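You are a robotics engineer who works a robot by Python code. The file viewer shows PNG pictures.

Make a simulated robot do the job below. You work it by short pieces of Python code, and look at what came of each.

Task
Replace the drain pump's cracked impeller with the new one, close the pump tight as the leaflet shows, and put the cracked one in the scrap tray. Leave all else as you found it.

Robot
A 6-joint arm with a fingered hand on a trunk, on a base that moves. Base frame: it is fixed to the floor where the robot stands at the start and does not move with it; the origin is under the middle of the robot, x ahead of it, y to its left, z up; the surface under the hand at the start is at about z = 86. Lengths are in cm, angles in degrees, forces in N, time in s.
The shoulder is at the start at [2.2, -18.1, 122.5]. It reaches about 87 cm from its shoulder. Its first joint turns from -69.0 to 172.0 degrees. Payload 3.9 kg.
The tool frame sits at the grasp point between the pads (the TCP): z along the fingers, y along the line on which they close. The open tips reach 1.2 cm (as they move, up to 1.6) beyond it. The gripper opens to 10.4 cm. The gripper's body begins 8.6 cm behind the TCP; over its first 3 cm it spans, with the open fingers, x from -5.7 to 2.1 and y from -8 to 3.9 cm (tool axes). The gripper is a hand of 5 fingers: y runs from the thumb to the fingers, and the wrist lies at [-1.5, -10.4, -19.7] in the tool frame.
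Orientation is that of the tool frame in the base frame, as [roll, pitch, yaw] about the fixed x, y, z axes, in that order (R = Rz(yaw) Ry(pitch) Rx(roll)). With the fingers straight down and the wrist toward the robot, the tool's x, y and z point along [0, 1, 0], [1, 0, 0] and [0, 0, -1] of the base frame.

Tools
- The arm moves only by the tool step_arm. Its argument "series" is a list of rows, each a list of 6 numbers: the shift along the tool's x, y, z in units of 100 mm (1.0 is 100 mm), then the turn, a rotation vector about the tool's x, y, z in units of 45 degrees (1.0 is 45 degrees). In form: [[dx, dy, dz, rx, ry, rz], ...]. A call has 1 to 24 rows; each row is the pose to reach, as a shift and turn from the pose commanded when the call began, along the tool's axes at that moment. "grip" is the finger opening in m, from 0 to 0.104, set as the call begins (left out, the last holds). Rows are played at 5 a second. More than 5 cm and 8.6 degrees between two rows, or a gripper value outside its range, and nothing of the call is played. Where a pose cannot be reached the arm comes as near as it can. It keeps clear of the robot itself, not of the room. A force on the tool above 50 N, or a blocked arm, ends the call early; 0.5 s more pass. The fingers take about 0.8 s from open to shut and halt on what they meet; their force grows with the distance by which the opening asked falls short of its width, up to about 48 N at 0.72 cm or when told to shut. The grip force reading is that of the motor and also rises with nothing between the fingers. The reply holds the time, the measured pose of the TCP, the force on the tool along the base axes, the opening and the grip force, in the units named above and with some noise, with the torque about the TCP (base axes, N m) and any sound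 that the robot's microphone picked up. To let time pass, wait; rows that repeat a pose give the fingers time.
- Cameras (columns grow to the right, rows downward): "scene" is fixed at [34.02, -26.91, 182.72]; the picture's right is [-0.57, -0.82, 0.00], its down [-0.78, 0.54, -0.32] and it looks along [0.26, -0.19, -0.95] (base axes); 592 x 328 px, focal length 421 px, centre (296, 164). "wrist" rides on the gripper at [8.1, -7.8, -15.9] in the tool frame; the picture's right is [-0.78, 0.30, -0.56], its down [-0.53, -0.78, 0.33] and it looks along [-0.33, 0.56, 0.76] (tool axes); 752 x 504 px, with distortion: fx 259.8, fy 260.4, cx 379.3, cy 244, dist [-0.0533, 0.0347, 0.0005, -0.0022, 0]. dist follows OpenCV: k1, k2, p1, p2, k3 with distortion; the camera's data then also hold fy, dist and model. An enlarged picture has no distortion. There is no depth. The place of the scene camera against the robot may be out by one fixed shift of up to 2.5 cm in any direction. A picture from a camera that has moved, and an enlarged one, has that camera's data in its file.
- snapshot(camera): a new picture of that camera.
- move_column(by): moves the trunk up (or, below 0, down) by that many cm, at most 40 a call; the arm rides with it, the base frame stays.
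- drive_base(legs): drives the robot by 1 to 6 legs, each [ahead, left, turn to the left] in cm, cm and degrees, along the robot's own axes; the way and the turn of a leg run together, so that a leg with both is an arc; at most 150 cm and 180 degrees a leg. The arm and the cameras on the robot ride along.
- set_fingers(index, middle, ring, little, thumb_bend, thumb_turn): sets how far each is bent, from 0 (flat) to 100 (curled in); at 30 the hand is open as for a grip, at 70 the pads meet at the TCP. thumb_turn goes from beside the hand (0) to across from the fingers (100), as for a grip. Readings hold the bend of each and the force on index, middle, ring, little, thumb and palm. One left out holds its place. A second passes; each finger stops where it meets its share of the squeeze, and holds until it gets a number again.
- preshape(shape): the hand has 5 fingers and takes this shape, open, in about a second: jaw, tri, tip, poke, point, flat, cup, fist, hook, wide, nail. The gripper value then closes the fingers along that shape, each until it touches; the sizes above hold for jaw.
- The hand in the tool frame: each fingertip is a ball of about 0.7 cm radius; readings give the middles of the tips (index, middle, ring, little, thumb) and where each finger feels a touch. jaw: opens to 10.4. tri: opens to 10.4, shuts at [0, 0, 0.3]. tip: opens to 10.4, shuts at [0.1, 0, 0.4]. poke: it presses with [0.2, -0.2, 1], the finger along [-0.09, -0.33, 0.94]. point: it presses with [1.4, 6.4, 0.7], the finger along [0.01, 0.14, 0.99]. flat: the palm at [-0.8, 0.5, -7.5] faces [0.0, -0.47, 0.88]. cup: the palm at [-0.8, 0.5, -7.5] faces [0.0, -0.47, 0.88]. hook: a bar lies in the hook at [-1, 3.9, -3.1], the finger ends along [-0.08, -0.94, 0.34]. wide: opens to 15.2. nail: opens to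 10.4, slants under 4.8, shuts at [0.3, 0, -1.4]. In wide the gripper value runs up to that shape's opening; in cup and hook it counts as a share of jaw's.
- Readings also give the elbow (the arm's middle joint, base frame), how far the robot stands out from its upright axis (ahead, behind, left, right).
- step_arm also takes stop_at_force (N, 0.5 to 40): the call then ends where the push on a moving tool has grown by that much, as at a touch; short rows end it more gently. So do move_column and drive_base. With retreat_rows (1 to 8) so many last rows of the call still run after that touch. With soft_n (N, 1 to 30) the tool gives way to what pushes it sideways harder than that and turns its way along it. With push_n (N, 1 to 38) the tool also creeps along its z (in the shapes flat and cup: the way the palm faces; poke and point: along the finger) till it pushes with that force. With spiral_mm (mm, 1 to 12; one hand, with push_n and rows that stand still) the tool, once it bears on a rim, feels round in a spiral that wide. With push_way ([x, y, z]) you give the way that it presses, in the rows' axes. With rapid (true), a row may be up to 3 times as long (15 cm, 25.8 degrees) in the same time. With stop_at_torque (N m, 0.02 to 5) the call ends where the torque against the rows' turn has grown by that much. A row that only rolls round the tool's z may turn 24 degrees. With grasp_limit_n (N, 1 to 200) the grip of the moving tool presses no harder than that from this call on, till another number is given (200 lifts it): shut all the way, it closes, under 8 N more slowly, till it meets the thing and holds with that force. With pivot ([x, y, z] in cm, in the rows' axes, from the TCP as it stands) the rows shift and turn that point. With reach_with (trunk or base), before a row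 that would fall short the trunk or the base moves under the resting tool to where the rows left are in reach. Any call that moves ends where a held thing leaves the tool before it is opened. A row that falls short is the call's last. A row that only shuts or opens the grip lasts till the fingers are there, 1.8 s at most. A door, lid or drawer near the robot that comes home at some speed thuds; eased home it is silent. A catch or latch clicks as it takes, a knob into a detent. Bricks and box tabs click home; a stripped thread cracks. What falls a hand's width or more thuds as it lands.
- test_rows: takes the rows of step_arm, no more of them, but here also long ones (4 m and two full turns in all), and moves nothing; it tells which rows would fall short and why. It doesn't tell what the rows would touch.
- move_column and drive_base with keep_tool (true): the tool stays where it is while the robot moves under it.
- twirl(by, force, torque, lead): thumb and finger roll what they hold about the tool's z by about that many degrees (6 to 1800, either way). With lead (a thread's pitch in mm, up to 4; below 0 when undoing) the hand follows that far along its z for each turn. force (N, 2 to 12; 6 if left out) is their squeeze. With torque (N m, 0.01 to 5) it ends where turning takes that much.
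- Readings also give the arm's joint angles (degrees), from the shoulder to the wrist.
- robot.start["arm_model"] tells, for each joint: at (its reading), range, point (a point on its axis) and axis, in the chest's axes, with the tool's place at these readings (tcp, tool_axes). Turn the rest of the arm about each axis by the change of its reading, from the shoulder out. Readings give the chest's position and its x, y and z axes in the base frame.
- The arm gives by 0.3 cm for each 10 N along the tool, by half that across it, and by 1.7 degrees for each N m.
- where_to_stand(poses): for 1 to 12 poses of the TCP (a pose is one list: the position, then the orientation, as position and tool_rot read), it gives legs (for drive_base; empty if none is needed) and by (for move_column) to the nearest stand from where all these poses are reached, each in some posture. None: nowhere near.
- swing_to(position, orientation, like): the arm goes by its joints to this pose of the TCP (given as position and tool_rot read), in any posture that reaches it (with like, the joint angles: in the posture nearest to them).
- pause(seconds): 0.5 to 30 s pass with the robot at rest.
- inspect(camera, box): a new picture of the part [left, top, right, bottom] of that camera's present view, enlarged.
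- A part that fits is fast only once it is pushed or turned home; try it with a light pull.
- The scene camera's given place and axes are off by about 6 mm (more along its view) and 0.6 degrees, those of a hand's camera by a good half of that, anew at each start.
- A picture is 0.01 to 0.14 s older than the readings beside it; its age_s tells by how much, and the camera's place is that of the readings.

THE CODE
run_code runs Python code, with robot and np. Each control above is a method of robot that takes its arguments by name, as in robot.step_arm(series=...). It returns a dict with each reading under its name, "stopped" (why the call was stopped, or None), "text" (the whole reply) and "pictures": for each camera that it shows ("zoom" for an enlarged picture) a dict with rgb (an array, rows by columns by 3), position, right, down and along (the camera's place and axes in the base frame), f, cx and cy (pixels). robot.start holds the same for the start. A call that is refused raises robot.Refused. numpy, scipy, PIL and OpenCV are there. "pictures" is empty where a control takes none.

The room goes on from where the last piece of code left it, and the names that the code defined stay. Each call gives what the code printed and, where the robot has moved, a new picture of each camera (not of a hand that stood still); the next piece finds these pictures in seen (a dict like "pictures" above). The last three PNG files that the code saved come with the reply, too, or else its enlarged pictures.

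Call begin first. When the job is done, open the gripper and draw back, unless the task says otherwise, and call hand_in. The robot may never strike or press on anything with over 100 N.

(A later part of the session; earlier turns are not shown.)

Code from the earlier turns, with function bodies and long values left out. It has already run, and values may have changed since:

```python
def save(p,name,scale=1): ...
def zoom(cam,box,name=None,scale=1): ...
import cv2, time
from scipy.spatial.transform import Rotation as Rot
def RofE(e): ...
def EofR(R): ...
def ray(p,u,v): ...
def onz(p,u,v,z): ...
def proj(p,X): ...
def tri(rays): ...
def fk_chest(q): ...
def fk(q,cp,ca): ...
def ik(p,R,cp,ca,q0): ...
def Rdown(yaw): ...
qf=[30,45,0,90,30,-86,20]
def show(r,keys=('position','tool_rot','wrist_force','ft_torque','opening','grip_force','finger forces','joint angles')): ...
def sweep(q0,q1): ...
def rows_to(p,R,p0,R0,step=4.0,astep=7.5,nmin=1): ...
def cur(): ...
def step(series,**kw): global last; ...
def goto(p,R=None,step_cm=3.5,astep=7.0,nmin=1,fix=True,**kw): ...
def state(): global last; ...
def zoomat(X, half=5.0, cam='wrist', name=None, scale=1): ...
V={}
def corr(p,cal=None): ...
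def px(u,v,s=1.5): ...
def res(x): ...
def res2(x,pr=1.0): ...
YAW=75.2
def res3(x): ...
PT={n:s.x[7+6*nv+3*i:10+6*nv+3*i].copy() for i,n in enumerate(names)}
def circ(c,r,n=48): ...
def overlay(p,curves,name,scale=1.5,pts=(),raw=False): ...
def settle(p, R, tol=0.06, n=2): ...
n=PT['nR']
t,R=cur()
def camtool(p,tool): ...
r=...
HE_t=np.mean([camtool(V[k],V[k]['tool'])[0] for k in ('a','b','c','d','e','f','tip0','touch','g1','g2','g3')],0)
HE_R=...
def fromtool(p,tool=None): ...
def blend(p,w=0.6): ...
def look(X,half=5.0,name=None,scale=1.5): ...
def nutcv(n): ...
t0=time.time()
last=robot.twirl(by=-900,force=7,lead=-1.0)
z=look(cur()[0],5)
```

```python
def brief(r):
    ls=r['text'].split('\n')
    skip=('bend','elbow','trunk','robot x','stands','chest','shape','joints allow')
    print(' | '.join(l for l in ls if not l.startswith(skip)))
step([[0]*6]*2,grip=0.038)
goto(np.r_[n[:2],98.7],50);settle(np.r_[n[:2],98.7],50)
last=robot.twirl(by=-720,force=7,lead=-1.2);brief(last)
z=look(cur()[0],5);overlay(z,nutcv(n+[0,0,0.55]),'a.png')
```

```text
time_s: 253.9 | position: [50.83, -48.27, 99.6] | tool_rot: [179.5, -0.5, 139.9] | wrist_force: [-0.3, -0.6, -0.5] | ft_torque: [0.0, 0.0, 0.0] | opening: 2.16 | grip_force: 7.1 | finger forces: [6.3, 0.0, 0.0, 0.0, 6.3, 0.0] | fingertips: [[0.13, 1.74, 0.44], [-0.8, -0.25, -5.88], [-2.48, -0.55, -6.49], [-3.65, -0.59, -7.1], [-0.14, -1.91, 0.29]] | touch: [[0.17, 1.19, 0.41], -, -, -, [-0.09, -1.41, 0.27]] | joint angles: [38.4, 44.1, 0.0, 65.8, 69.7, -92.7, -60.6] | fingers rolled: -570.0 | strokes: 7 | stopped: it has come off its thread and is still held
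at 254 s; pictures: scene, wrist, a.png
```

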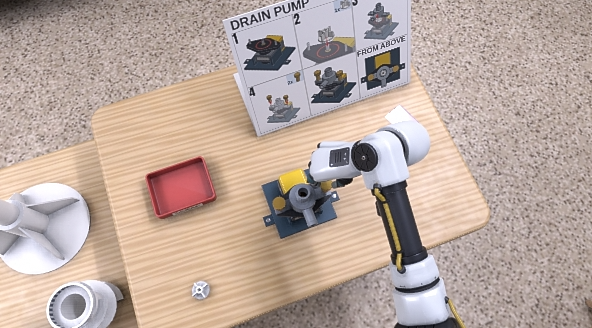

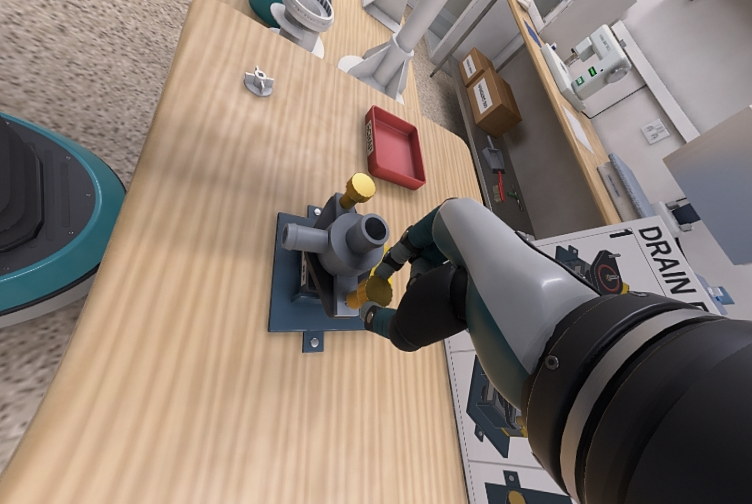

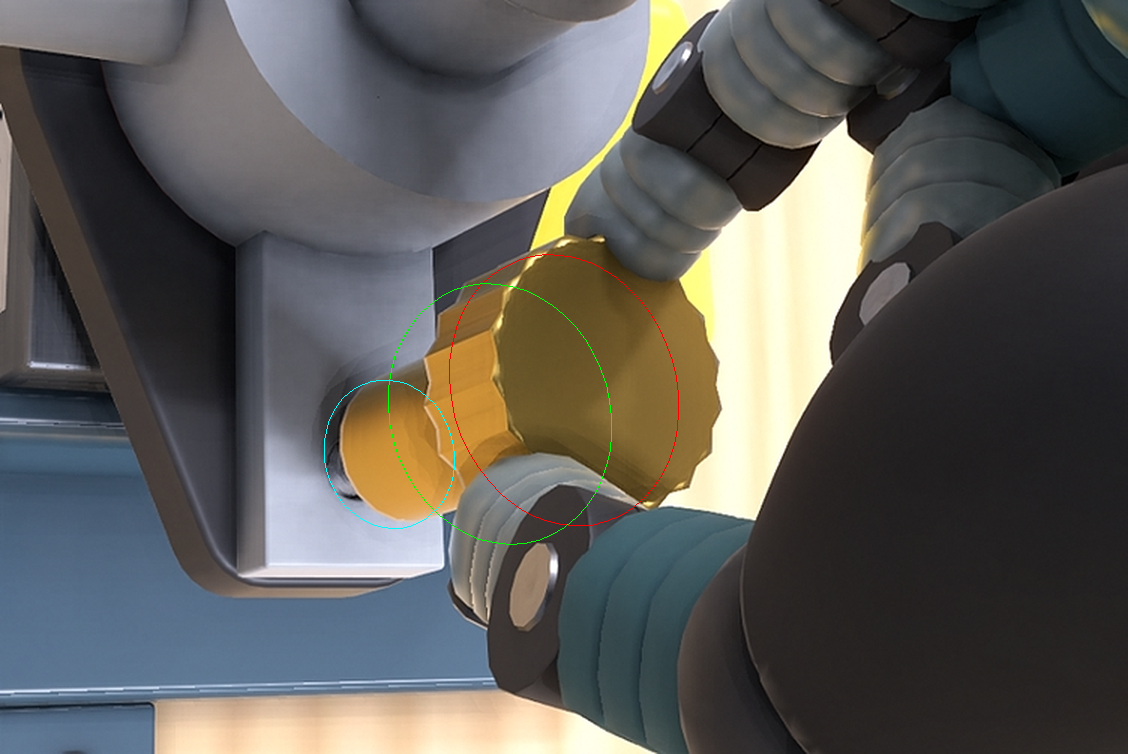

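```python
r=step([[0,0,-0.04*i,0,0,0] for i in range(1,9)],stop_at_force=5);brief(r)
t,R=cur()
goto(t+[0,0,1],YAW);brief(last)
z=look(cur()[0]-[0,0,2.5],6);V['h1']=z
t,R=cur();overlay(z,nutcv(t+[0,0,0.25]),'a.png')
```

```text
time_s: 256.4 | position: [50.87, -48.15, 102.89] | tool_rot: [179.5, -0.5, 139.9] | wrist_force: [0.7, 0.4, -1.3] | ft_torque: [0.0, 0.03, 0.02] | opening: 3.17 | grip_force: 47.9 | finger forces: [29.7, 0.0, 0.0, 0.1, 29.7, 0.0] | fingertips: [[-0.13, 3.5, 0.2], [-0.72, -0.19, -5.87], [-2.49, -0.36, -6.49], [-3.74, -0.65, -6.98], [0.03, 0.06, -0.18]] | touch: [[-0.17, 3.06, 0.12], -, -, -, [-0.06, 0.5, -0.25]] | joint angles: [39.9, 45.6, 0.0, 68.9, 70.9, -95.6, -57.2]
time_s: 259.7 | position: [51.15, -48.21, 103.84] | tool_rot: [179.7, 0.1, 75.1] | wrist_force: [0.9, 0.5, -0.7] | ft_torque: [0.02, 0.01, 0.0] | opening: 3.12 | grip_force: 48.2 | finger forces: [27.5, 0.1, 0.1, 0.0, 27.5, 0.0] | fingertips: [[-0.24, 3.21, 0.07], [-0.72, -0.19, -5.87], [-2.49, -0.36, -6.49], [-3.74, -0.65, -6.98], [0.06, -0.09, -0.21]] | touch: [[0.02, 2.88, 0.04], -, -, -, [0.04, 0.27, -0.19]] | joint angles: [20.6, 44.9, 0.0, 98.4, 34.3, -81.0, 19.3]
at 260 s; pictures: scene, wrist, a.png
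```

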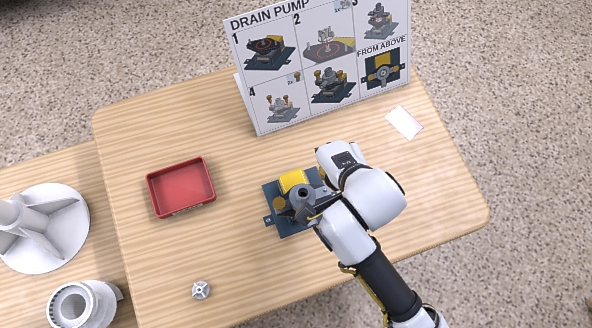

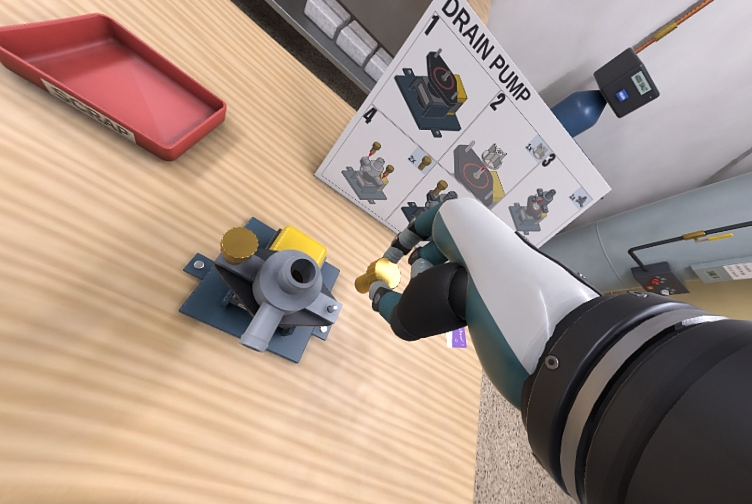

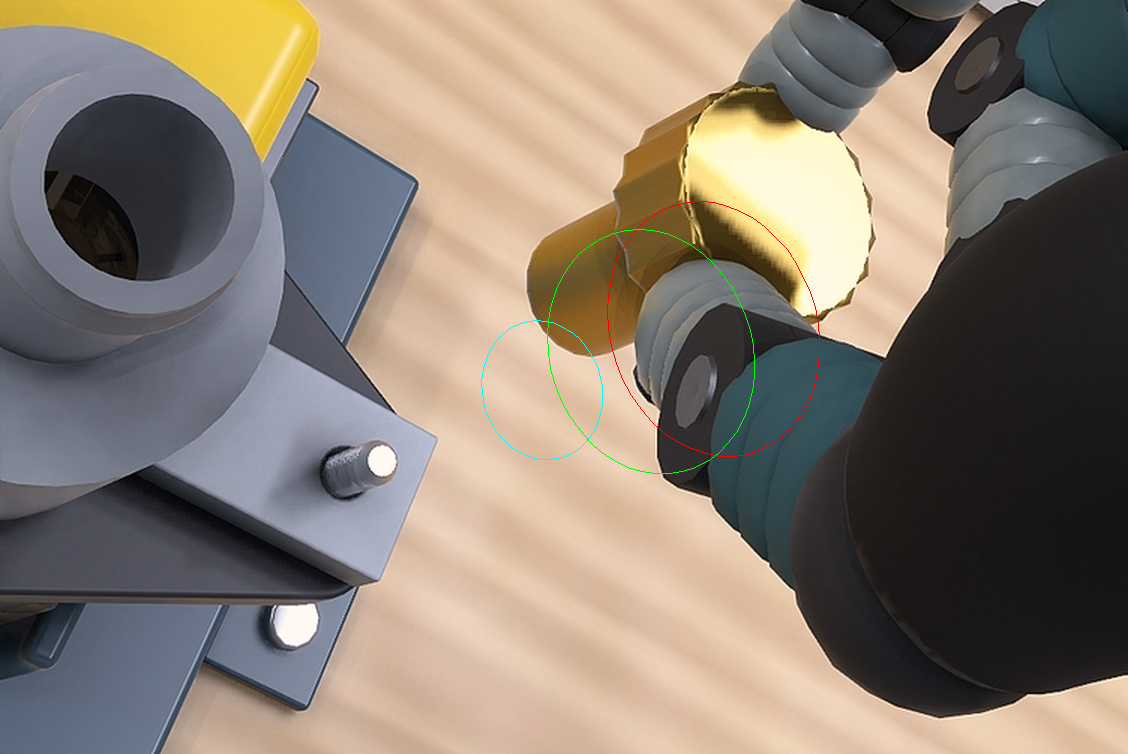

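```python
def toolray(z,u,v,s=1.5):
    q=corr(fromtool(z));o,d=ray(q,*px(u,v,s));t,R=z['tool'];return R.T@(o-t),R.T@d
def onplane(o,d,ax,val): return o+d*(val-o[ax])/d[ax]
for uv in ((780,203),(590,283)):
    print(onplane(*toolray(z,*uv),0,-0.1))
o,d=ray(corr(z),*px(381,461));print('stud top',tri([(o,d),(PT['nR'],np.array([0,0,1.]))]))
cp=np.array(last['chest position']);ca=last['chest axes']
for P in ([44,-27,89.5],[44,-21,89.5],[56,-25,90.5],[50.8,-15.1,87.5],[72,-23,88.5],[47,-62,90]):
    print(P,[ (yaw,round(ik(np.array(P),Rdown(yaw),cp,ca,qf)[1],1)) for yaw in (30,50,75,100,120)],ik(np.array(P),Rdown(75),cp,ca,qf)[0])
```

```text
[-0.1   1.56 -0.52]
[-0.1   1.58  3.46]
stud top (array([ 50.93, -48.31,  96.01]), [0.078, 0.078])
[44, -27, 89.5] [(30, np.float64(0.0)), (50, np.float64(0.0)), (75, np.float64(0.0)), (100, np.float64(0.0)), (120, np.float64(0.0))] [  1.31   3.38   0.   112.15  -6.37 -77.53  15.37]
[44, -21, 89.5] [(30, np.float64(0.0)), (50, np.float64(0.0)), (75, np.float64(0.0)), (100, np.float64(0.0)), (120, np.float64(0.0))] [  2.04 -10.56   0.   111.2  -18.2  -76.23  10.3 ]
[56, -25, 90.5] [(30, np.float64(0.0)), (50, np.float64(0.0)), (75, np.float64(0.0)), (100, np.float64(0.0)), (120, np.float64(0.0))] [ 21.94  -0.86   0.    86.98 -10.29 -72.88  14.88]
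[50.8, -15.1, 87.5] [(30, np.float64(0.0)), (50, np.float64(0.0)), (75, np.float64(0.0)), (100, np.float64(0.0)), (120, np.float64(0.0))] [ 12.   -17.45   0.    92.26 -26.87 -68.06  14.95]
[72, -23, 88.5] [(30, np.float64(3.7)), (50, np.float64(2.0)), (75, np.float64(0.9)), (100, np.float64(1.3)), (120, np.float64(2.7))] [ 62.99  -2.09   0.     7.24 -19.52 -34.13  29.2 ]
[47, -62, 90] [(30, np.float64(0.0)), (50, np.float64(0.0)), (75, np.float64(0.0)), (100, np.float64(0.0)), (120, np.float64(1.3))] [ 17.56  48.82   0.    64.7   48.71 -53.14  -4.72]
at 260 s; pictures: none, as the robot has not moved
```

```python
t,R=cur()
goto([t[0]-3,t[1],106],YAW);goto([43.5,-27,106],YAW);goto([43.5,-27,90.6],YAW,step_cm=2.5);brief(last)
r=step([[0,0,0.01*i,0,0,0] for i in range(1,21)],stop_at_force=2.5);brief(r)
z=look(cur()[0]-[0,0,1.5],5,'a.png');brief(last)
```

```text
time_s: 266.2 | position: [43.55, -27.01, 90.69] | tool_rot: [179.9, 0.1, 75.6] | wrist_force: [-0.2, 0.6, -1.3] | ft_torque: [0.0, 0.02, -0.01] | opening: 3.09 | grip_force: 48.1 | finger forces: [28.0, 0.1, 0.1, 0.0, 28.0, 0.1] | fingertips: [[-0.11, 3.12, 0.05], [-0.72, -0.19, -5.87], [-2.49, -0.36, -6.49], [-3.74, -0.65, -6.98], [0.2, -0.18, -0.12]] | touch: [[-0.15, 2.77, 0.09], -, -, -, [0.05, 0.23, -0.09]] | joint angles: [1.4, 3.3, 0.0, 114.9, -6.2, -80.1, 14.4]
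time_s: 269.7 | position: [43.52, -26.98, 89.61] | tool_rot: [179.8, 0.1, 75.6] | wrist_force: [-0.6, 0.2, -0.2] | ft_torque: [-0.02, -0.01, -0.03] | opening: 3.09 | grip_force: 47.5 | finger forces: [28.2, 0.0, 0.0, 0.0, 28.2, 0.0] | fingertips: [[0.03, 3.07, 0.04], [-0.72, -0.19, -5.87], [-2.49, -0.36, -6.49], [-3.74, -0.65, -6.98], [-0.18, -0.31, -0.11]] | touch: [[-0.03, 2.79, 0.07], -, -, -, [-0.1, 0.19, -0.06]] | joint angles: [0.7, 3.2, 0.0, 113.4, -6.4, -77.9, 14.7] | stopped in row 15: the force on the tool changed by as much as was asked; the commanded pose now lies on the row's line, as far along as the tool got
time_s: 270.2 | position: [43.5, -27.08, 89.62] | tool_rot: [179.8, 0.2, 75.6] | wrist_force: [-1.0, -0.5, 0.3] | mean force: [-0.01, 0.2, 0.27] | ft_torque: [-0.03, -0.02, 0.01] | opening: 3.04 | grip_force: 48.6 | finger forces: [27.0, 0.1, 0.0, 0.0, 27.5, 0.0] | fingertips: [[-0.12, 2.98, 0.11], [-0.72, -0.19, -5.87], [-2.49, -0.36, -6.49], [-3.74, -0.65, -6.98], [0.27, -0.35, -0.07]] | touch: [[-0.04, 2.67, 0.09], -, -, -, [0.21, 0.08, -0.1]] | joint angles: [0.7, 3.5, 0.0, 113.3, -6.2, -77.8, 14.8]
at 270 s; pictures: scene, wrist, a.png
```

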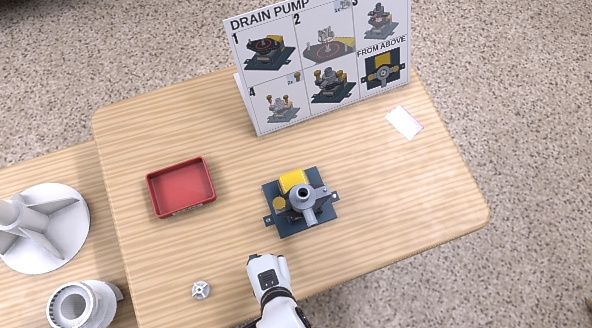

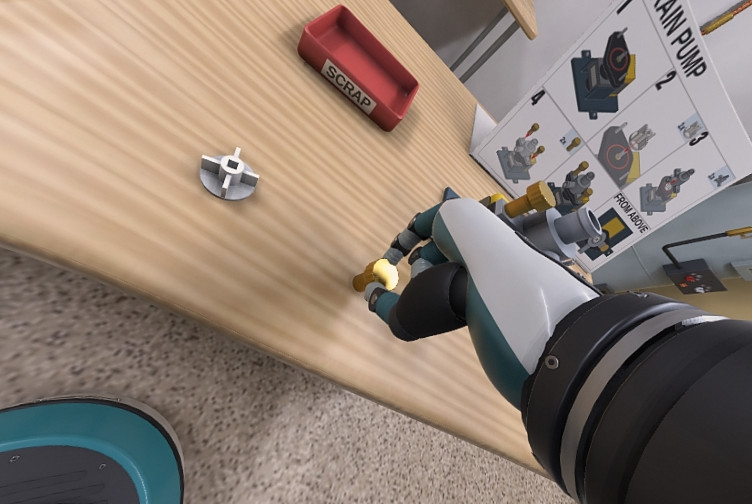

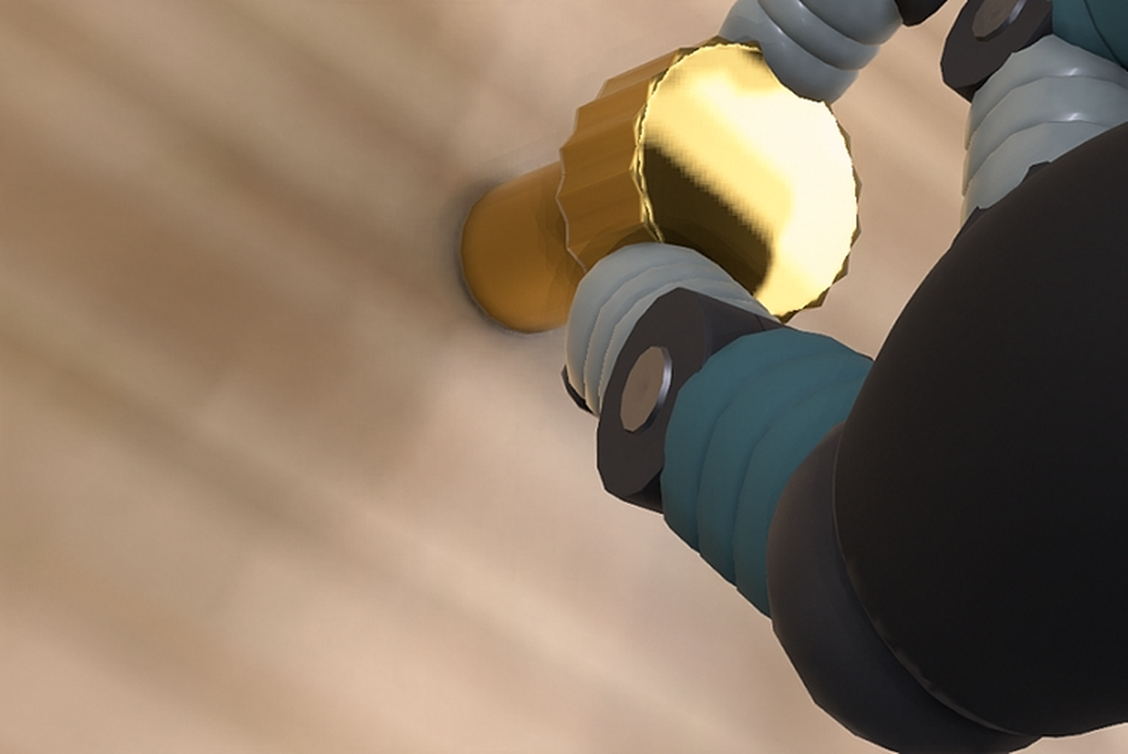

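```python
r=step([[0,0,-0.03,0,0,0]]*2)
r=step([[0]*6]*8,grasp_limit_n=6);brief(r)
z=look(cur()[0]-[0,0,1.5],5,'a.png');brief(last)
```

```text
time_s: 272.9 | position: [43.52, -26.97, 89.93] | tool_rot: [179.8, 0.2, 75.6] | wrist_force: [-0.9, -0.3, 2.3] | mean force: [0.12, -0.05, 1.55] | ft_torque: [-0.02, 0.01, -0.01] | opening: 2.04 | grip_force: 6.0 | finger forces: [6.8, 0.0, 0.1, 0.0, 6.6, 0.0] | fingertips: [[0.08, 1.66, 0.41], [-0.72, -0.19, -5.87], [-2.61, -0.39, -6.64], [-3.73, -0.53, -7.15], [0.03, -2.09, 0.24]] | touch: [[0.05, 1.08, 0.39], -, -, -, [0.0, -1.48, 0.34]] | joint angles: [0.8, 3.4, 0.0, 113.9, -6.3, -78.4, 14.6]
time_s: 273.4 | position: [43.51, -26.96, 89.91] | tool_rot: [179.8, 0.2, 75.6] | wrist_force: [0.2, -0.5, 2.3] | mean force: [0.07, -0.48, 2.81] | ft_torque: [0.02, 0.01, 0.04] | opening: 2.13 | grip_force: 6.0 | finger forces: [6.8, 0.0, 0.0, 0.0, 6.4, 0.1] | fingertips: [[-0.04, 1.66, 0.38], [-0.72, -0.19, -5.87], [-2.61, -0.39, -6.64], [-3.73, -0.53, -7.15], [-0.02, -2.05, 0.3]] | touch: [[-0.01, 1.18, 0.4], -, -, -, [0.02, -1.49, 0.34]] | joint angles: [0.8, 3.4, 0.0, 113.9, -6.2, -78.5, 14.6]
at 273 s; pictures: scene, wrist, a.png
```

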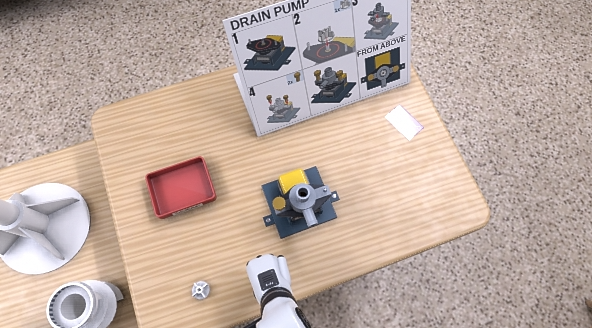

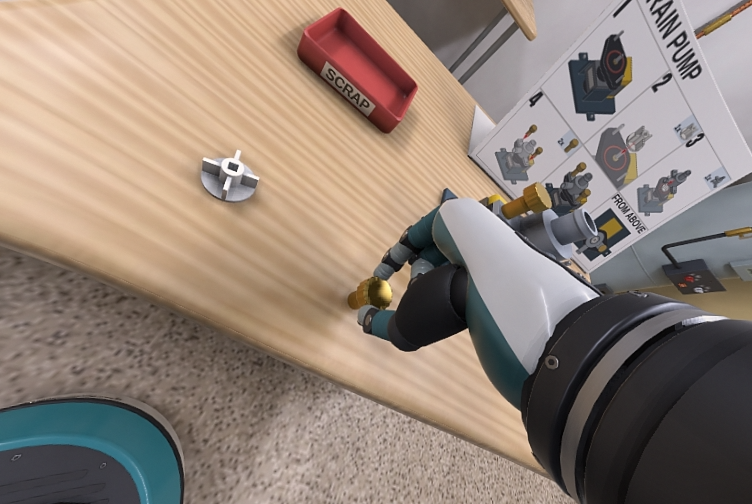

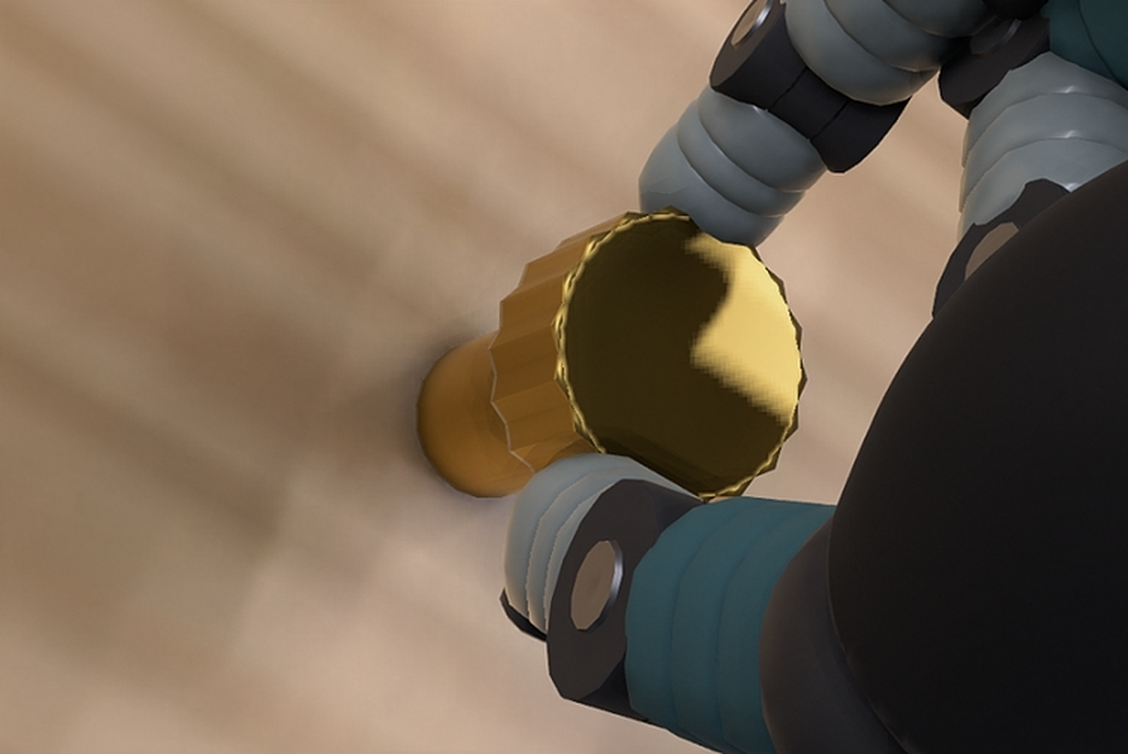

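```python
for uv in ((682,355),(483,420)):
    print(onplane(*toolray(z,*uv),0,0.0))
r=step([[0]*6]*5,grip=0.04);brief(r)
z=look(cur()[0]-[0,0,1.5],5,'a.png');V['pk1']=z
t,R=cur();print(t)
r=step([[0,0,-0.08*i,0,0,0] for i in range(1,8)]);brief(r)
z=look([t[0],t[1],88],6,'b.png');V['pk1b']=z
```

```text
[ 0.   -0.22 -0.18]
[ 0.   -0.18  3.48]
time_s: 275.4 | position: [43.55, -27.03, 89.81] | tool_rot: [179.8, 0.1, 75.6] | wrist_force: [0.7, 0.3, -0.5] | mean force: [0.11, -0.07, 0.45] | ft_torque: [-0.01, 0.01, 0.01] | opening: 3.99 | grip_force: 0.0 | finger forces: [0.0, 0.1, 0.0, 0.0, 0.0, 0.0] | fingertips: [[-0.02, 2.69, 0.41], [-0.93, -0.36, -4.71], [-2.49, -0.7, -5.65], [-3.64, -0.79, -6.29], [0.09, -2.76, 0.23]] | joint angles: [0.7, 3.3, 0.0, 113.7, -6.3, -78.3, 14.7]
[ 43.55 -27.03  89.81]
time_s: 277.7 | position: [43.33, -27.25, 95.4] | tool_rot: [179.8, 0.1, 75.6] | wrist_force: [-0.4, -0.2, -0.3] | ft_torque: [0.0, 0.0, 0.05] | opening: 3.99 | grip_force: 0.1 | finger forces: [0.1, 0.1, 0.0, 0.0, 0.0, 0.0] | fingertips: [[-0.02, 2.69, 0.41], [-0.93, -0.36, -4.71], [-2.54, -0.66, -5.51], [-3.64, -0.79, -6.29], [0.09, -2.76, 0.23]] | joint angles: [4.9, 4.1, 0.0, 120.6, -5.4, -89.2, 13.7]
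at 278 s; pictures: scene, wrist, a.png, b.png
```

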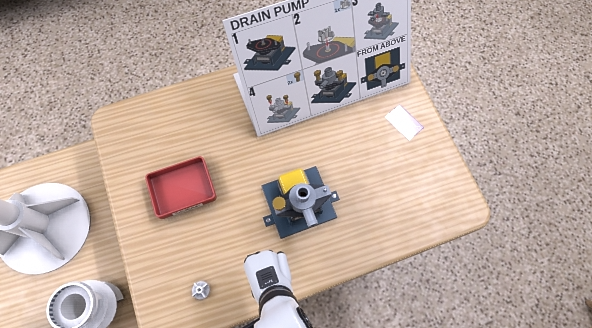

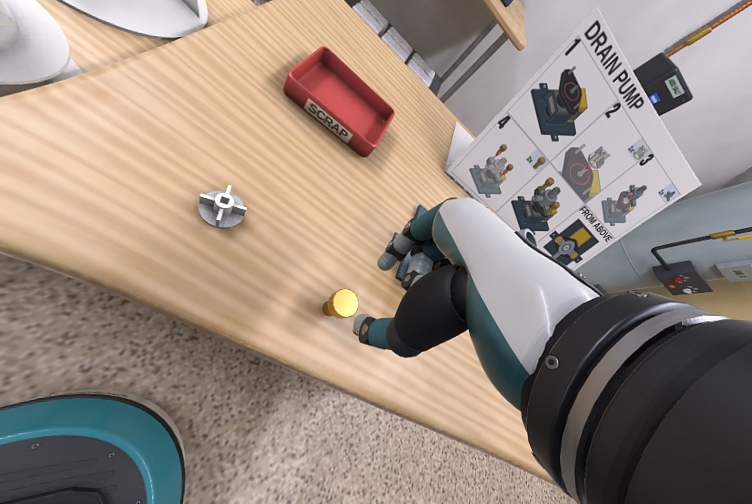

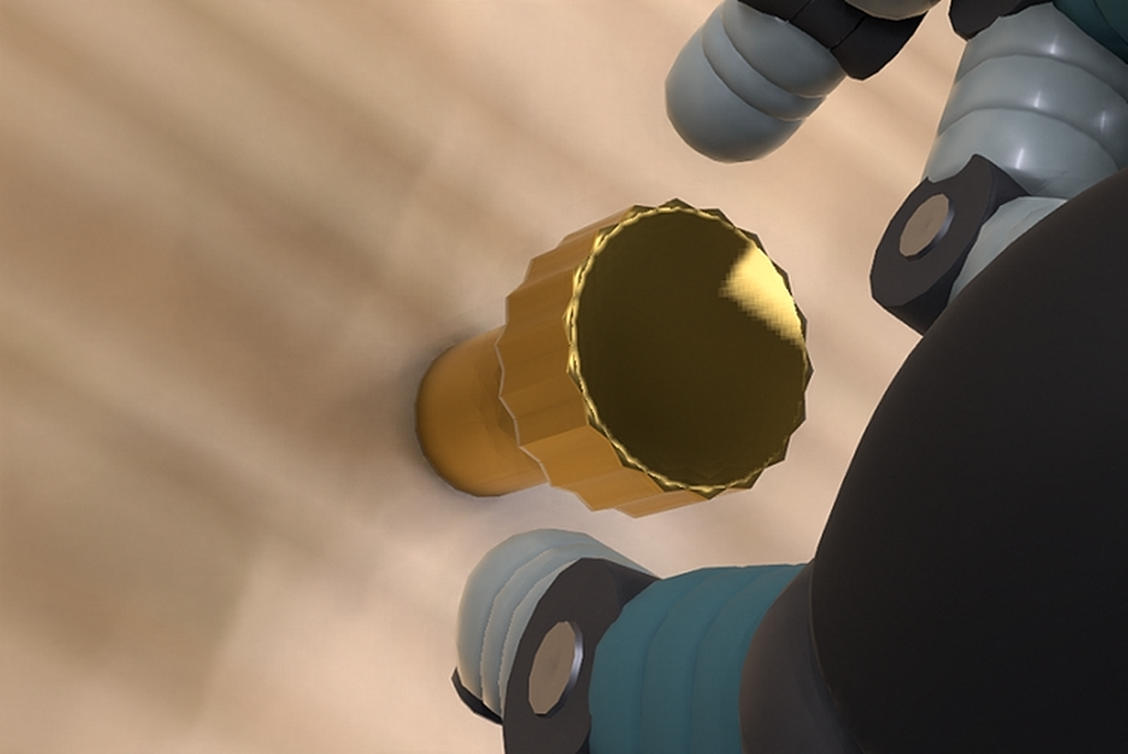

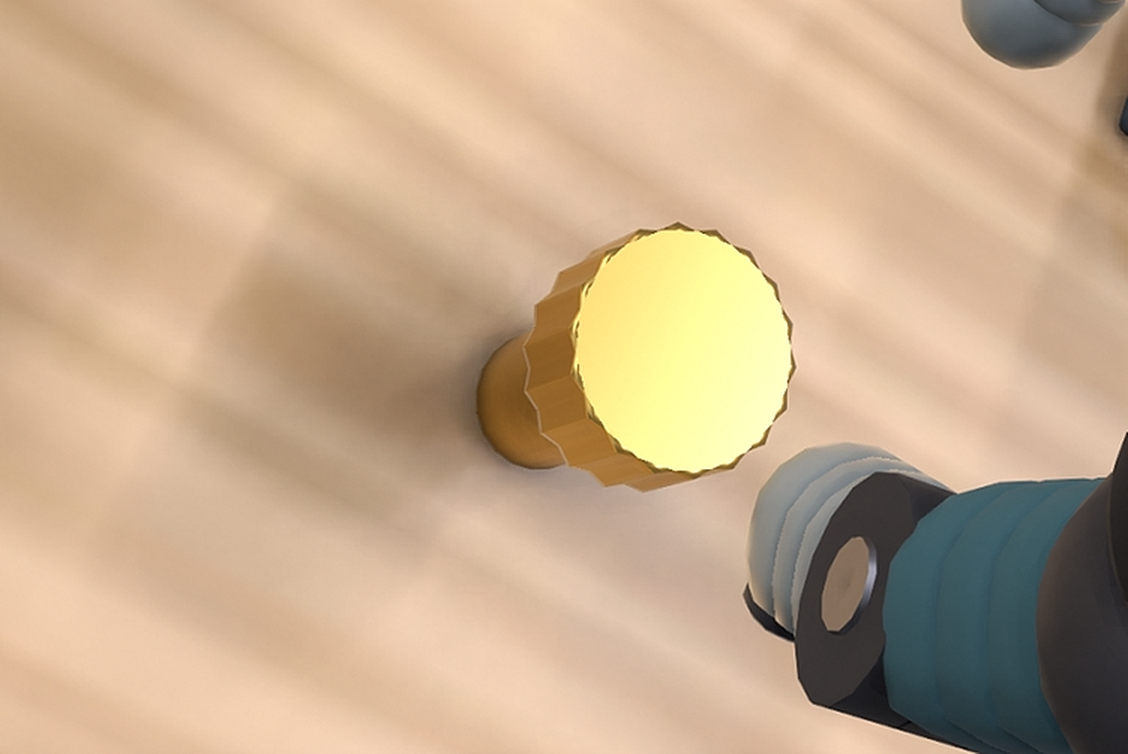

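```python
PKR,e=tri([ray(corr(V['pk1']),*px(690,348)),ray(corr(V['pk1b']),*px(684,348))]);print(PKR,e,onz(corr(V['pk1']),*px(690,348),89.95),onz(corr(V['pk1b']),*px(684,348),89.95))
print('thumb joint',onplane(*toolray(V['pk1'],556,668),0,0.9),'index joint',onplane(*toolray(V['pk1'],925,225),0,-0.3))
n=PT['nL']
goto([44,-27,104],YAW);goto(np.r_[n[:2],103.5],YAW);settle(np.r_[n[:2],102],YAW)
goto(np.r_[n[:2],98.4],YAW,step_cm=0.8,stop_at_force=4);settle(np.r_[n[:2],98.4],YAW);brief(last)
z=look(cur()[0],5);V['gL1']=z;overlay(z,nutcv(n),'a.png')
goto(np.r_[n[:2],98.4],35,stop_at_force=4);settle(np.r_[n[:2],98.4],35);brief(last)
z=look(cur()[0],5);V['gL2']=z;overlay(z,nutcv(n),'b.png')
```

```text
[ 43.43 -27.25  89.86] [0.034, 0.034] [ 43.43 -27.18  89.95] [ 43.37 -27.22  89.95]
thumb joint [ 0.9  -3.64 -1.77] index joint [-0.3   0.52 -3.05]
time_s: 289.0 | position: [53.49, -38.17, 98.24] | tool_rot: [-179.9, 0.0, 75.1] | wrist_force: [0.5, -0.5, 0.2] | mean force: [-0.04, 0.17, -0.19] | ft_torque: [-0.02, 0.03, 0.0] | opening: 3.99 | grip_force: 0.1 | finger forces: [0.0, 0.0, 0.0, 0.0, 0.0, 0.0] | fingertips: [[-0.02, 2.69, 0.41], [-0.93, -0.36, -4.71], [-2.54, -0.66, -5.51], [-3.64, -0.79, -6.29], [0.09, -2.76, 0.23]] | joint angles: [22.3, 23.0, 0.0, 97.9, 13.4, -83.7, 16.1]
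time_s: 293.7 | position: [53.63, -38.2, 98.45] | tool_rot: [179.8, 0.3, 35.3] | wrist_force: [-0.8, 0.0, -0.1] | mean force: [-0.14, 0.12, 0.25] | ft_torque: [-0.01, 0.03, -0.02] | opening: 3.99 | grip_force: 0.0 | finger forces: [0.0, 0.0, 0.0, 0.0, 0.0, 0.0] | fingertips: [[-0.02, 2.69, 0.41], [-0.93, -0.36, -4.71], [-2.54, -0.66, -5.51], [-3.64, -0.79, -6.29], [0.09, -2.76, 0.23]] | joint angles: [28.6, 10.2, 0.0, 88.0, -19.7, -92.4, 46.4]
at 294 s; pictures: scene, wrist, a.png, b.png
```

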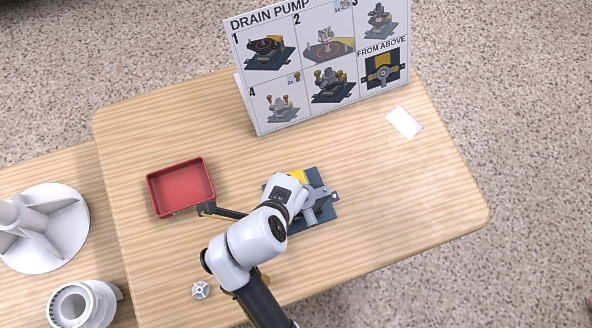

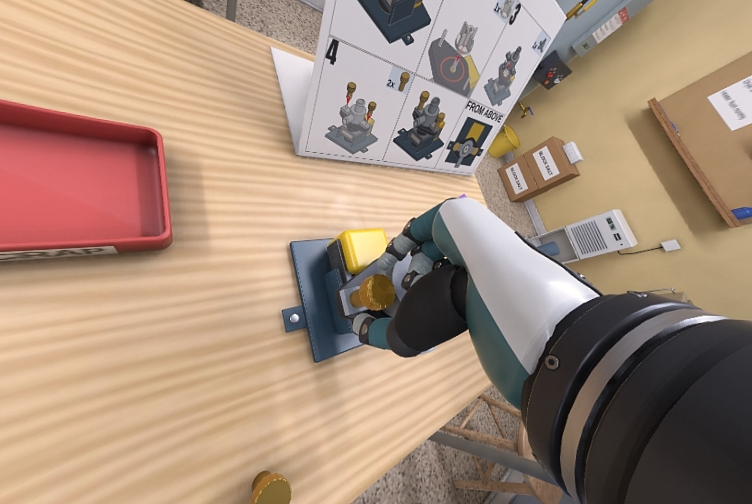

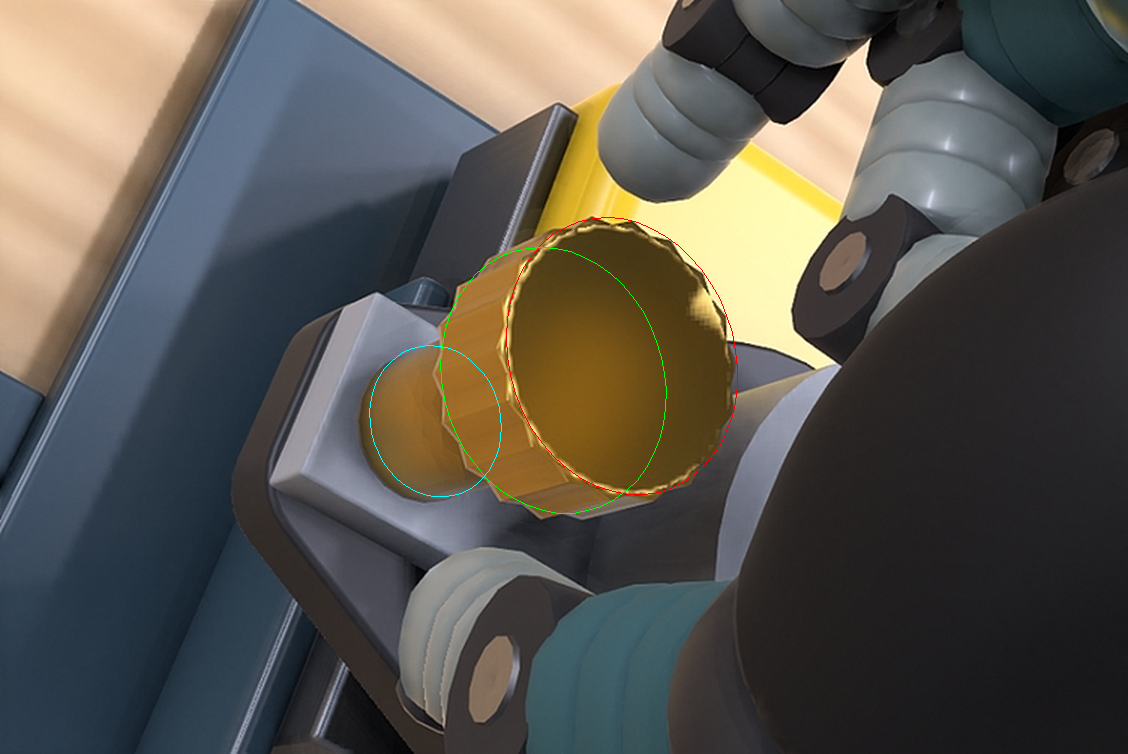

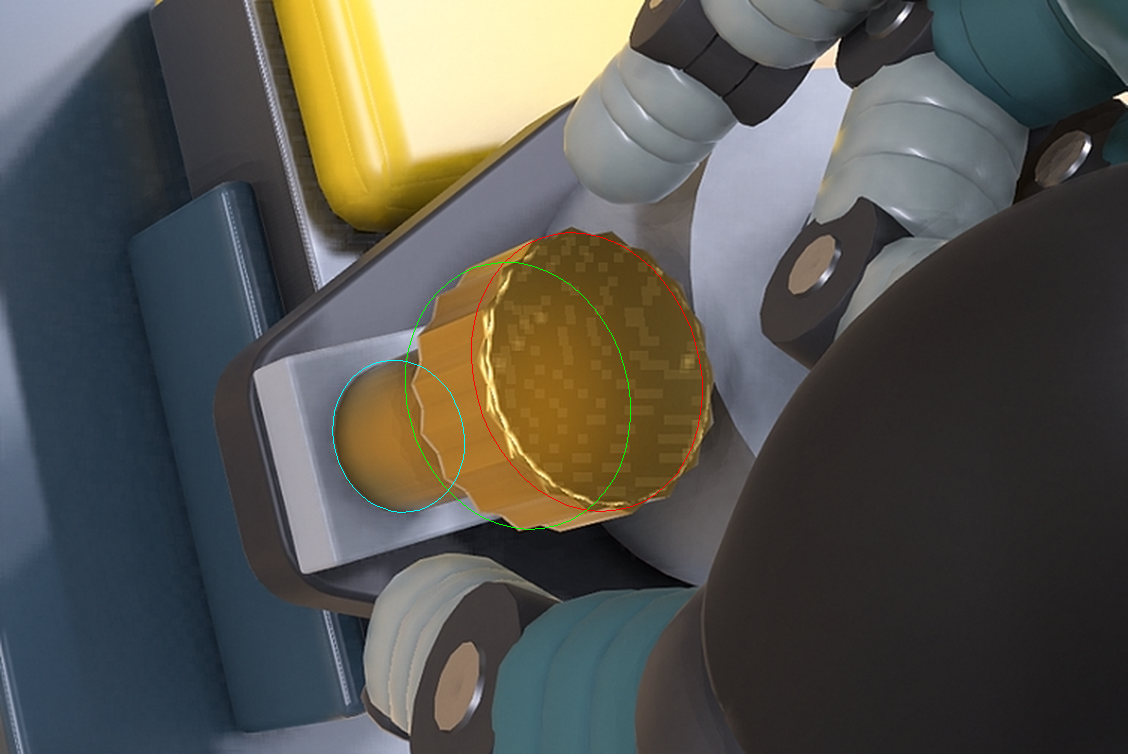

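```python
class K: pass
CM=K()
def resync():
    CM.p=np.array(last['position'],float);CM.R=RofE(last['tool_rot']);CM.n=1.0
def fuse():
    m=np.array(last['position'],float);Rm=RofE(last['tool_rot'])
    e=m-CM.p;er=Rot.from_matrix(CM.R.T@Rm).as_rotvec()
    if np.linalg.norm(last['wrist_force'])>3: return
    CM.n=min(CM.n+1,8)
    if np.linalg.norm(e)>0.5 or np.degrees(np.linalg.norm(er))>1.5:
        print('resync',e,np.degrees(er));resync();return
    CM.p=CM.p+e/CM.n;CM.R=CM.R@Rot.from_rotvec(er/CM.n).as_matrix()
def step(series,**kw):
    global last
    r=robot.step_arm(series=series,**kw);last=r
    if r['stopped'] or any(k in kw for k in('push_n','soft_n','spiral_mm','pivot','reach_with')) or 'fall' in r['text'] or 'short' in r['text']: resync()
    else:
        l=np.array(series[-1],float)
        CM.p=CM.p+CM.R@(l[:3]*10);CM.R=CM.R@Rot.from_rotvec(l[3:]*45,degrees=True).as_matrix()
        if np.abs(l).max()>0.02 and len(series)>1 and np.allclose(series[-1],series[-2]): fuse()
    return r
def cur(): return CM.p.copy(),CM.R.copy()
def goto(p,R=None,step_cm=3.5,astep=7.0,hold=2,**kw):
    p=np.array(p,float)
    if R is None: R=CM.R
    elif np.isscalar(R): R=Rdown(R)
    rows=rows_to(p,R,CM.p,CM.R,step_cm,astep)
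    while len(rows)>24-hold:
        r=step(rows[:20],**kw)
        if r['stopped']: print('STOP',r['stopped']);return r
        rows=rows_to(p,R,CM.p,CM.R,step_cm,astep)
    r=step(rows+[rows[-1]]*hold,**kw)
    if r['stopped']: print('STOP',r['stopped'])
    elif np.linalg.norm(np.array(r['position'])-p)>0.5: print('off by',np.array(r['position'])-p);brief(r)
    return r
def twirl(**kw):
    global last
    last=robot.twirl(**kw);resync();return last
resync();CM.p=np.r_[n[:2],98.4];CM.n=2
r=twirl(by=-85,force=8,lead=-1.2);brief(r)
z=look(cur()[0],5);overlay(z,nutcv(n),'a.png')
```

```text
time_s: 302.8 | position: [53.48, -38.23, 98.45] | tool_rot: [-179.5, 0.2, 120.1] | wrist_force: [-0.4, 1.3, 0.4] | mean force: [-0.45, 0.25, -0.26] | ft_torque: [-0.01, 0.0, -0.02] | opening: 3.27 | grip_force: 0.0 | finger forces: [0.0, 0.1, 0.1, 0.0, 0.0, 0.1] | fingertips: [[0.14, 2.36, 0.41], [-0.73, -0.38, -4.67], [-2.5, -0.72, -5.58], [-3.64, -0.79, -6.29], [0.06, -2.39, 0.29]] | joint angles: [27.0, 33.9, 0.0, 89.9, 51.0, -84.1, -26.9] | fingers rolled: -85.0 | strokes: 2
at 303 s; pictures: scene, wrist, a.png
```

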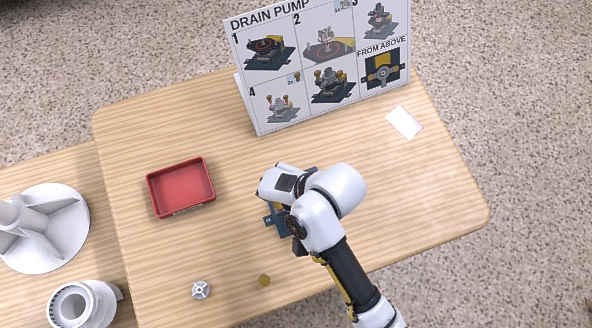

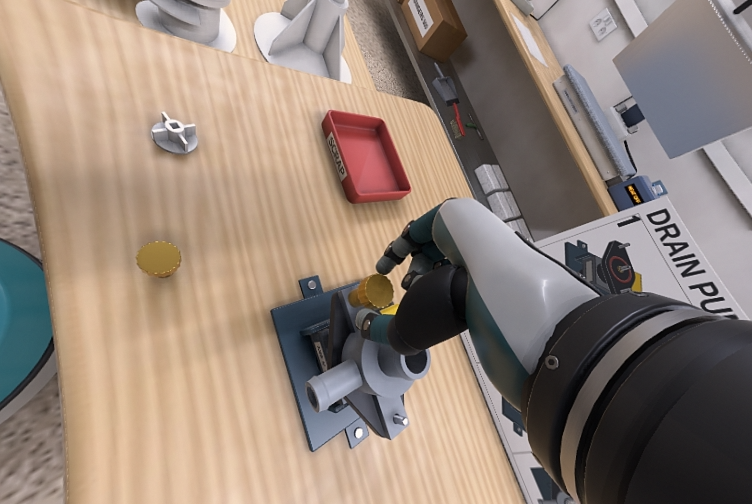

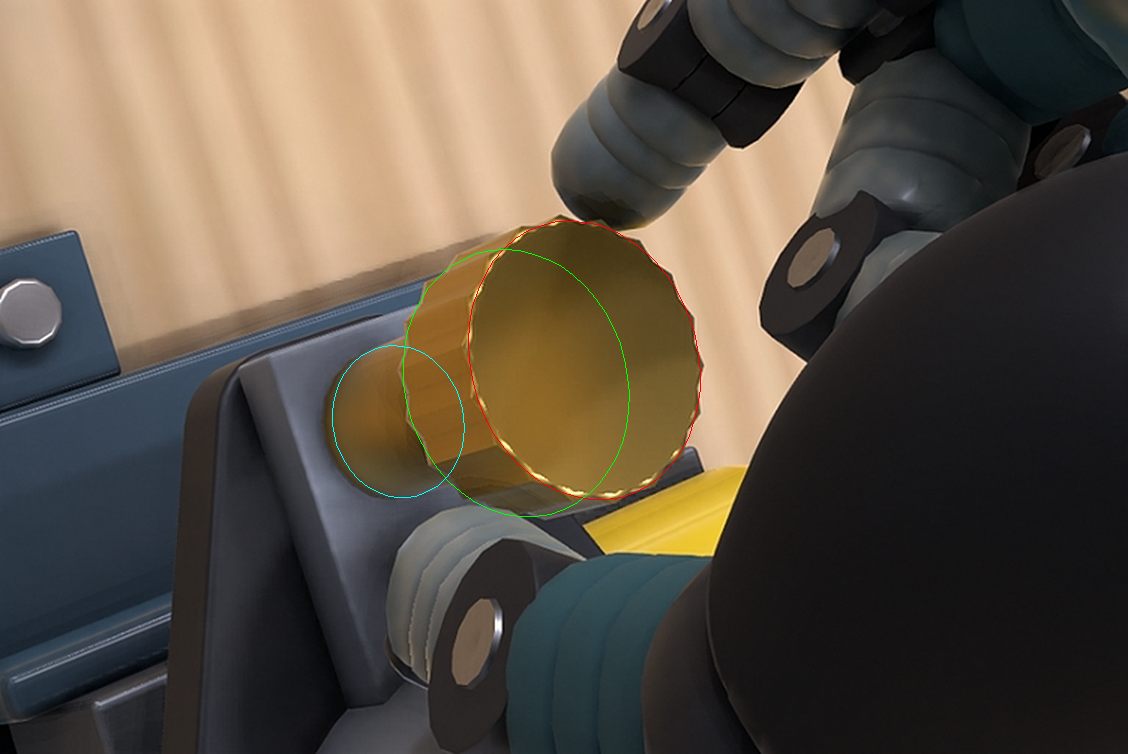

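```python
totL=85
def undo_strokes(n,N):
    global totL
    for i in range(N):
        step([[0]*6]*1,grip=0.038)
        r=goto(np.r_[n[:2],98.4+totL/360*0.115],33,astep=8,stop_at_force=8)
        if r['stopped']: brief(r);return False
        r=twirl(by=-90,force=7,lead=-1.2)
        totL+=abs(r.get('fingers rolled',90))
        print(totL,r['position'],r['tool_rot'],r['opening'],r.get('strokes'),r['stopped'])
        if r['stopped']: brief(r);return True
    return False
t0=time.time();undo_strokes(n,9);print(time.time()-t0)
z=look(cur()[0],5);overlay(z,nutcv(n+[0,0,totL/360*0.115]),'a.png')
```

```text
175.0 [53.57, -38.3, 98.52] [179.7, -0.3, 122.7] 3.08 2 None
265.0 [53.43, -38.16, 98.54] [-179.8, 0.1, 123.2] 3.07 2 None
355.0 [53.63, -38.28, 98.4] [179.9, 0.3, 122.9] 3.12 2 None
445.0 [53.46, -38.32, 98.71] [-179.8, -0.2, 123.2] 3.15 2 None
535.0 [53.47, -38.04, 98.56] [180.0, 0.0, 122.9] 3.18 2 None
625.0 [53.5, -38.11, 98.66] [179.8, 0.0, 123.1] 2.89 2 None
715.0 [53.57, -38.16, 98.74] [179.8, -0.2, 123.1] 3.27 2 None
805.0 [53.73, -38.17, 98.49] [-179.8, 0.2, 123.0] 2.95 2 None
895.0 [53.44, -38.45, 98.97] [179.7, 0.0, 122.9] 3.18 2 None
155.52975058555603
at 413 s; pictures: scene, wrist, a.png
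```

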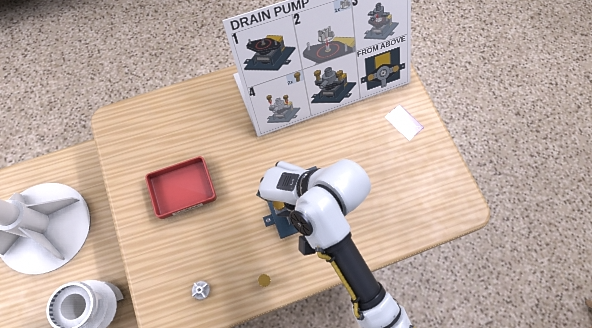

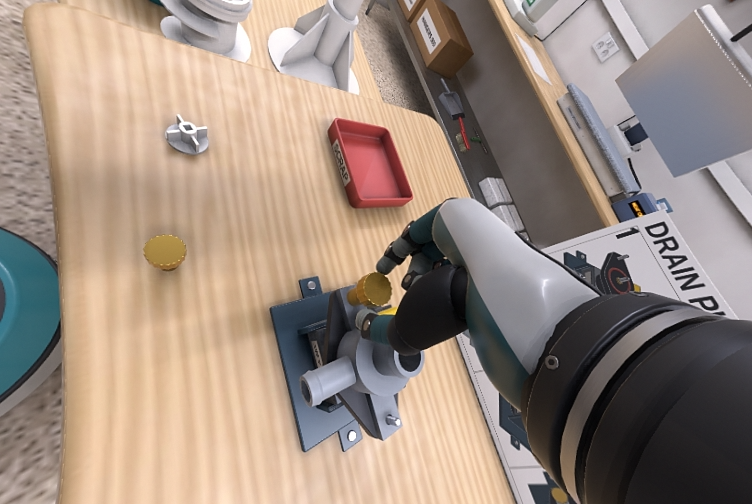

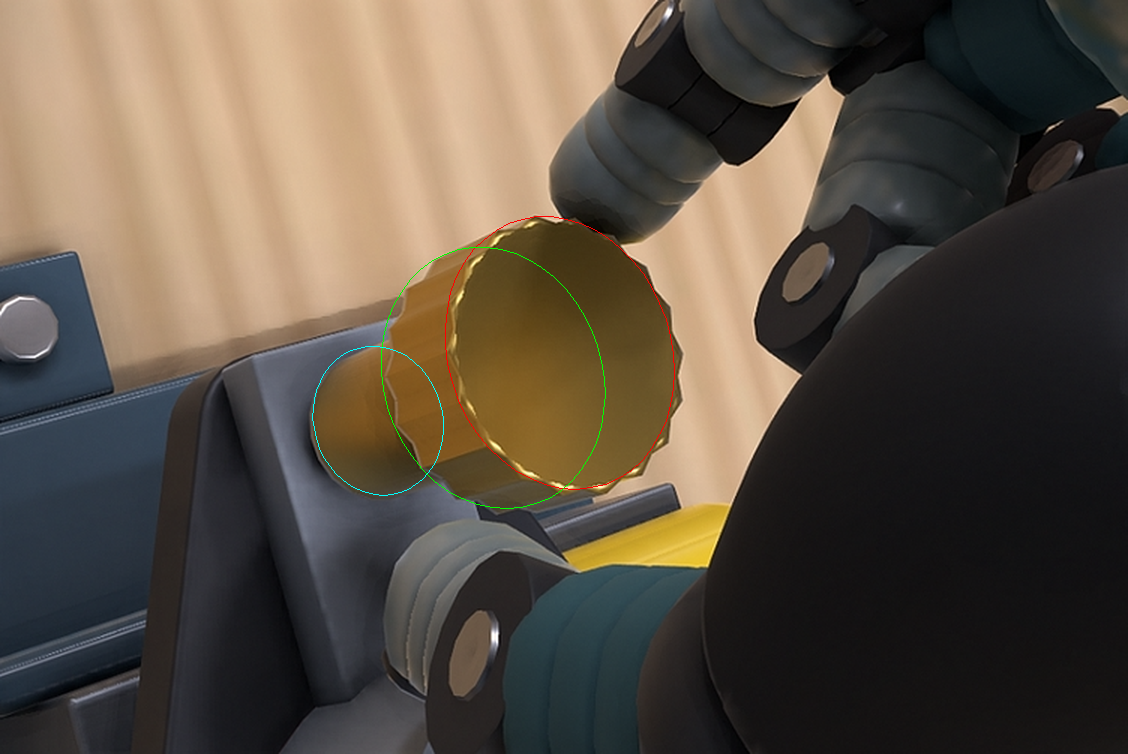

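```python
t0=time.time();done=undo_strokes(n,9);print(done,time.time()-t0)
z=look(cur()[0],5);overlay(z,nutcv(n+[0,0,totL/360*0.115]),'a.png');brief(last)
```

```text
985.0 [53.45, -38.25, 98.55] [-179.7, 0.0, 122.9] 2.95 2 None
1075.0 [53.56, -38.21, 98.77] [179.8, 0.0, 123.0] 3.0 2 None
1165.0 [53.49, -38.25, 98.93] [180.0, -0.1, 123.0] 2.51 2 None
1255.0 [53.31, -38.12, 98.74] [-179.7, 0.3, 123.1] 3.26 2 None
1345.0 [53.47, -38.09, 98.85] [179.7, -0.2, 122.8] 3.26 2 None
1435.0 [53.42, -38.23, 99.02] [-179.7, 0.0, 123.4] 3.5 2 None
1525.0 [53.48, -38.17, 98.8] [179.6, -0.1, 122.9] 3.31 2 None
1615.0 [53.55, -38.34, 99.09] [-179.8, 0.2, 122.6] 3.01 2 None
1705.0 [53.58, -38.23, 98.94] [-179.6, -0.3, 123.3] 3.27 2 None
False 122.82958889007568
time_s: 521.1 | position: [53.58, -38.23, 98.94] | tool_rot: [-179.6, -0.3, 123.3] | wrist_force: [0.0, -0.3, 0.4] | mean force: [-0.21, 0.03, -0.01] | ft_torque: [0.05, -0.02, -0.01] | opening: 3.27 | grip_force: 0.2 | finger forces: [0.0, 0.0, 0.0, 0.0, 0.0, 0.0] | fingertips: [[0.09, 2.29, 0.48], [-0.81, -0.32, -4.7], [-2.52, -0.75, -5.55], [-3.54, -0.86, -6.23], [0.03, -2.32, 0.38]] | joint angles: [28.4, 34.3, 0.0, 88.4, 53.6, -85.6, -30.2]
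at 521 s; pictures: scene, wrist, a.png
```

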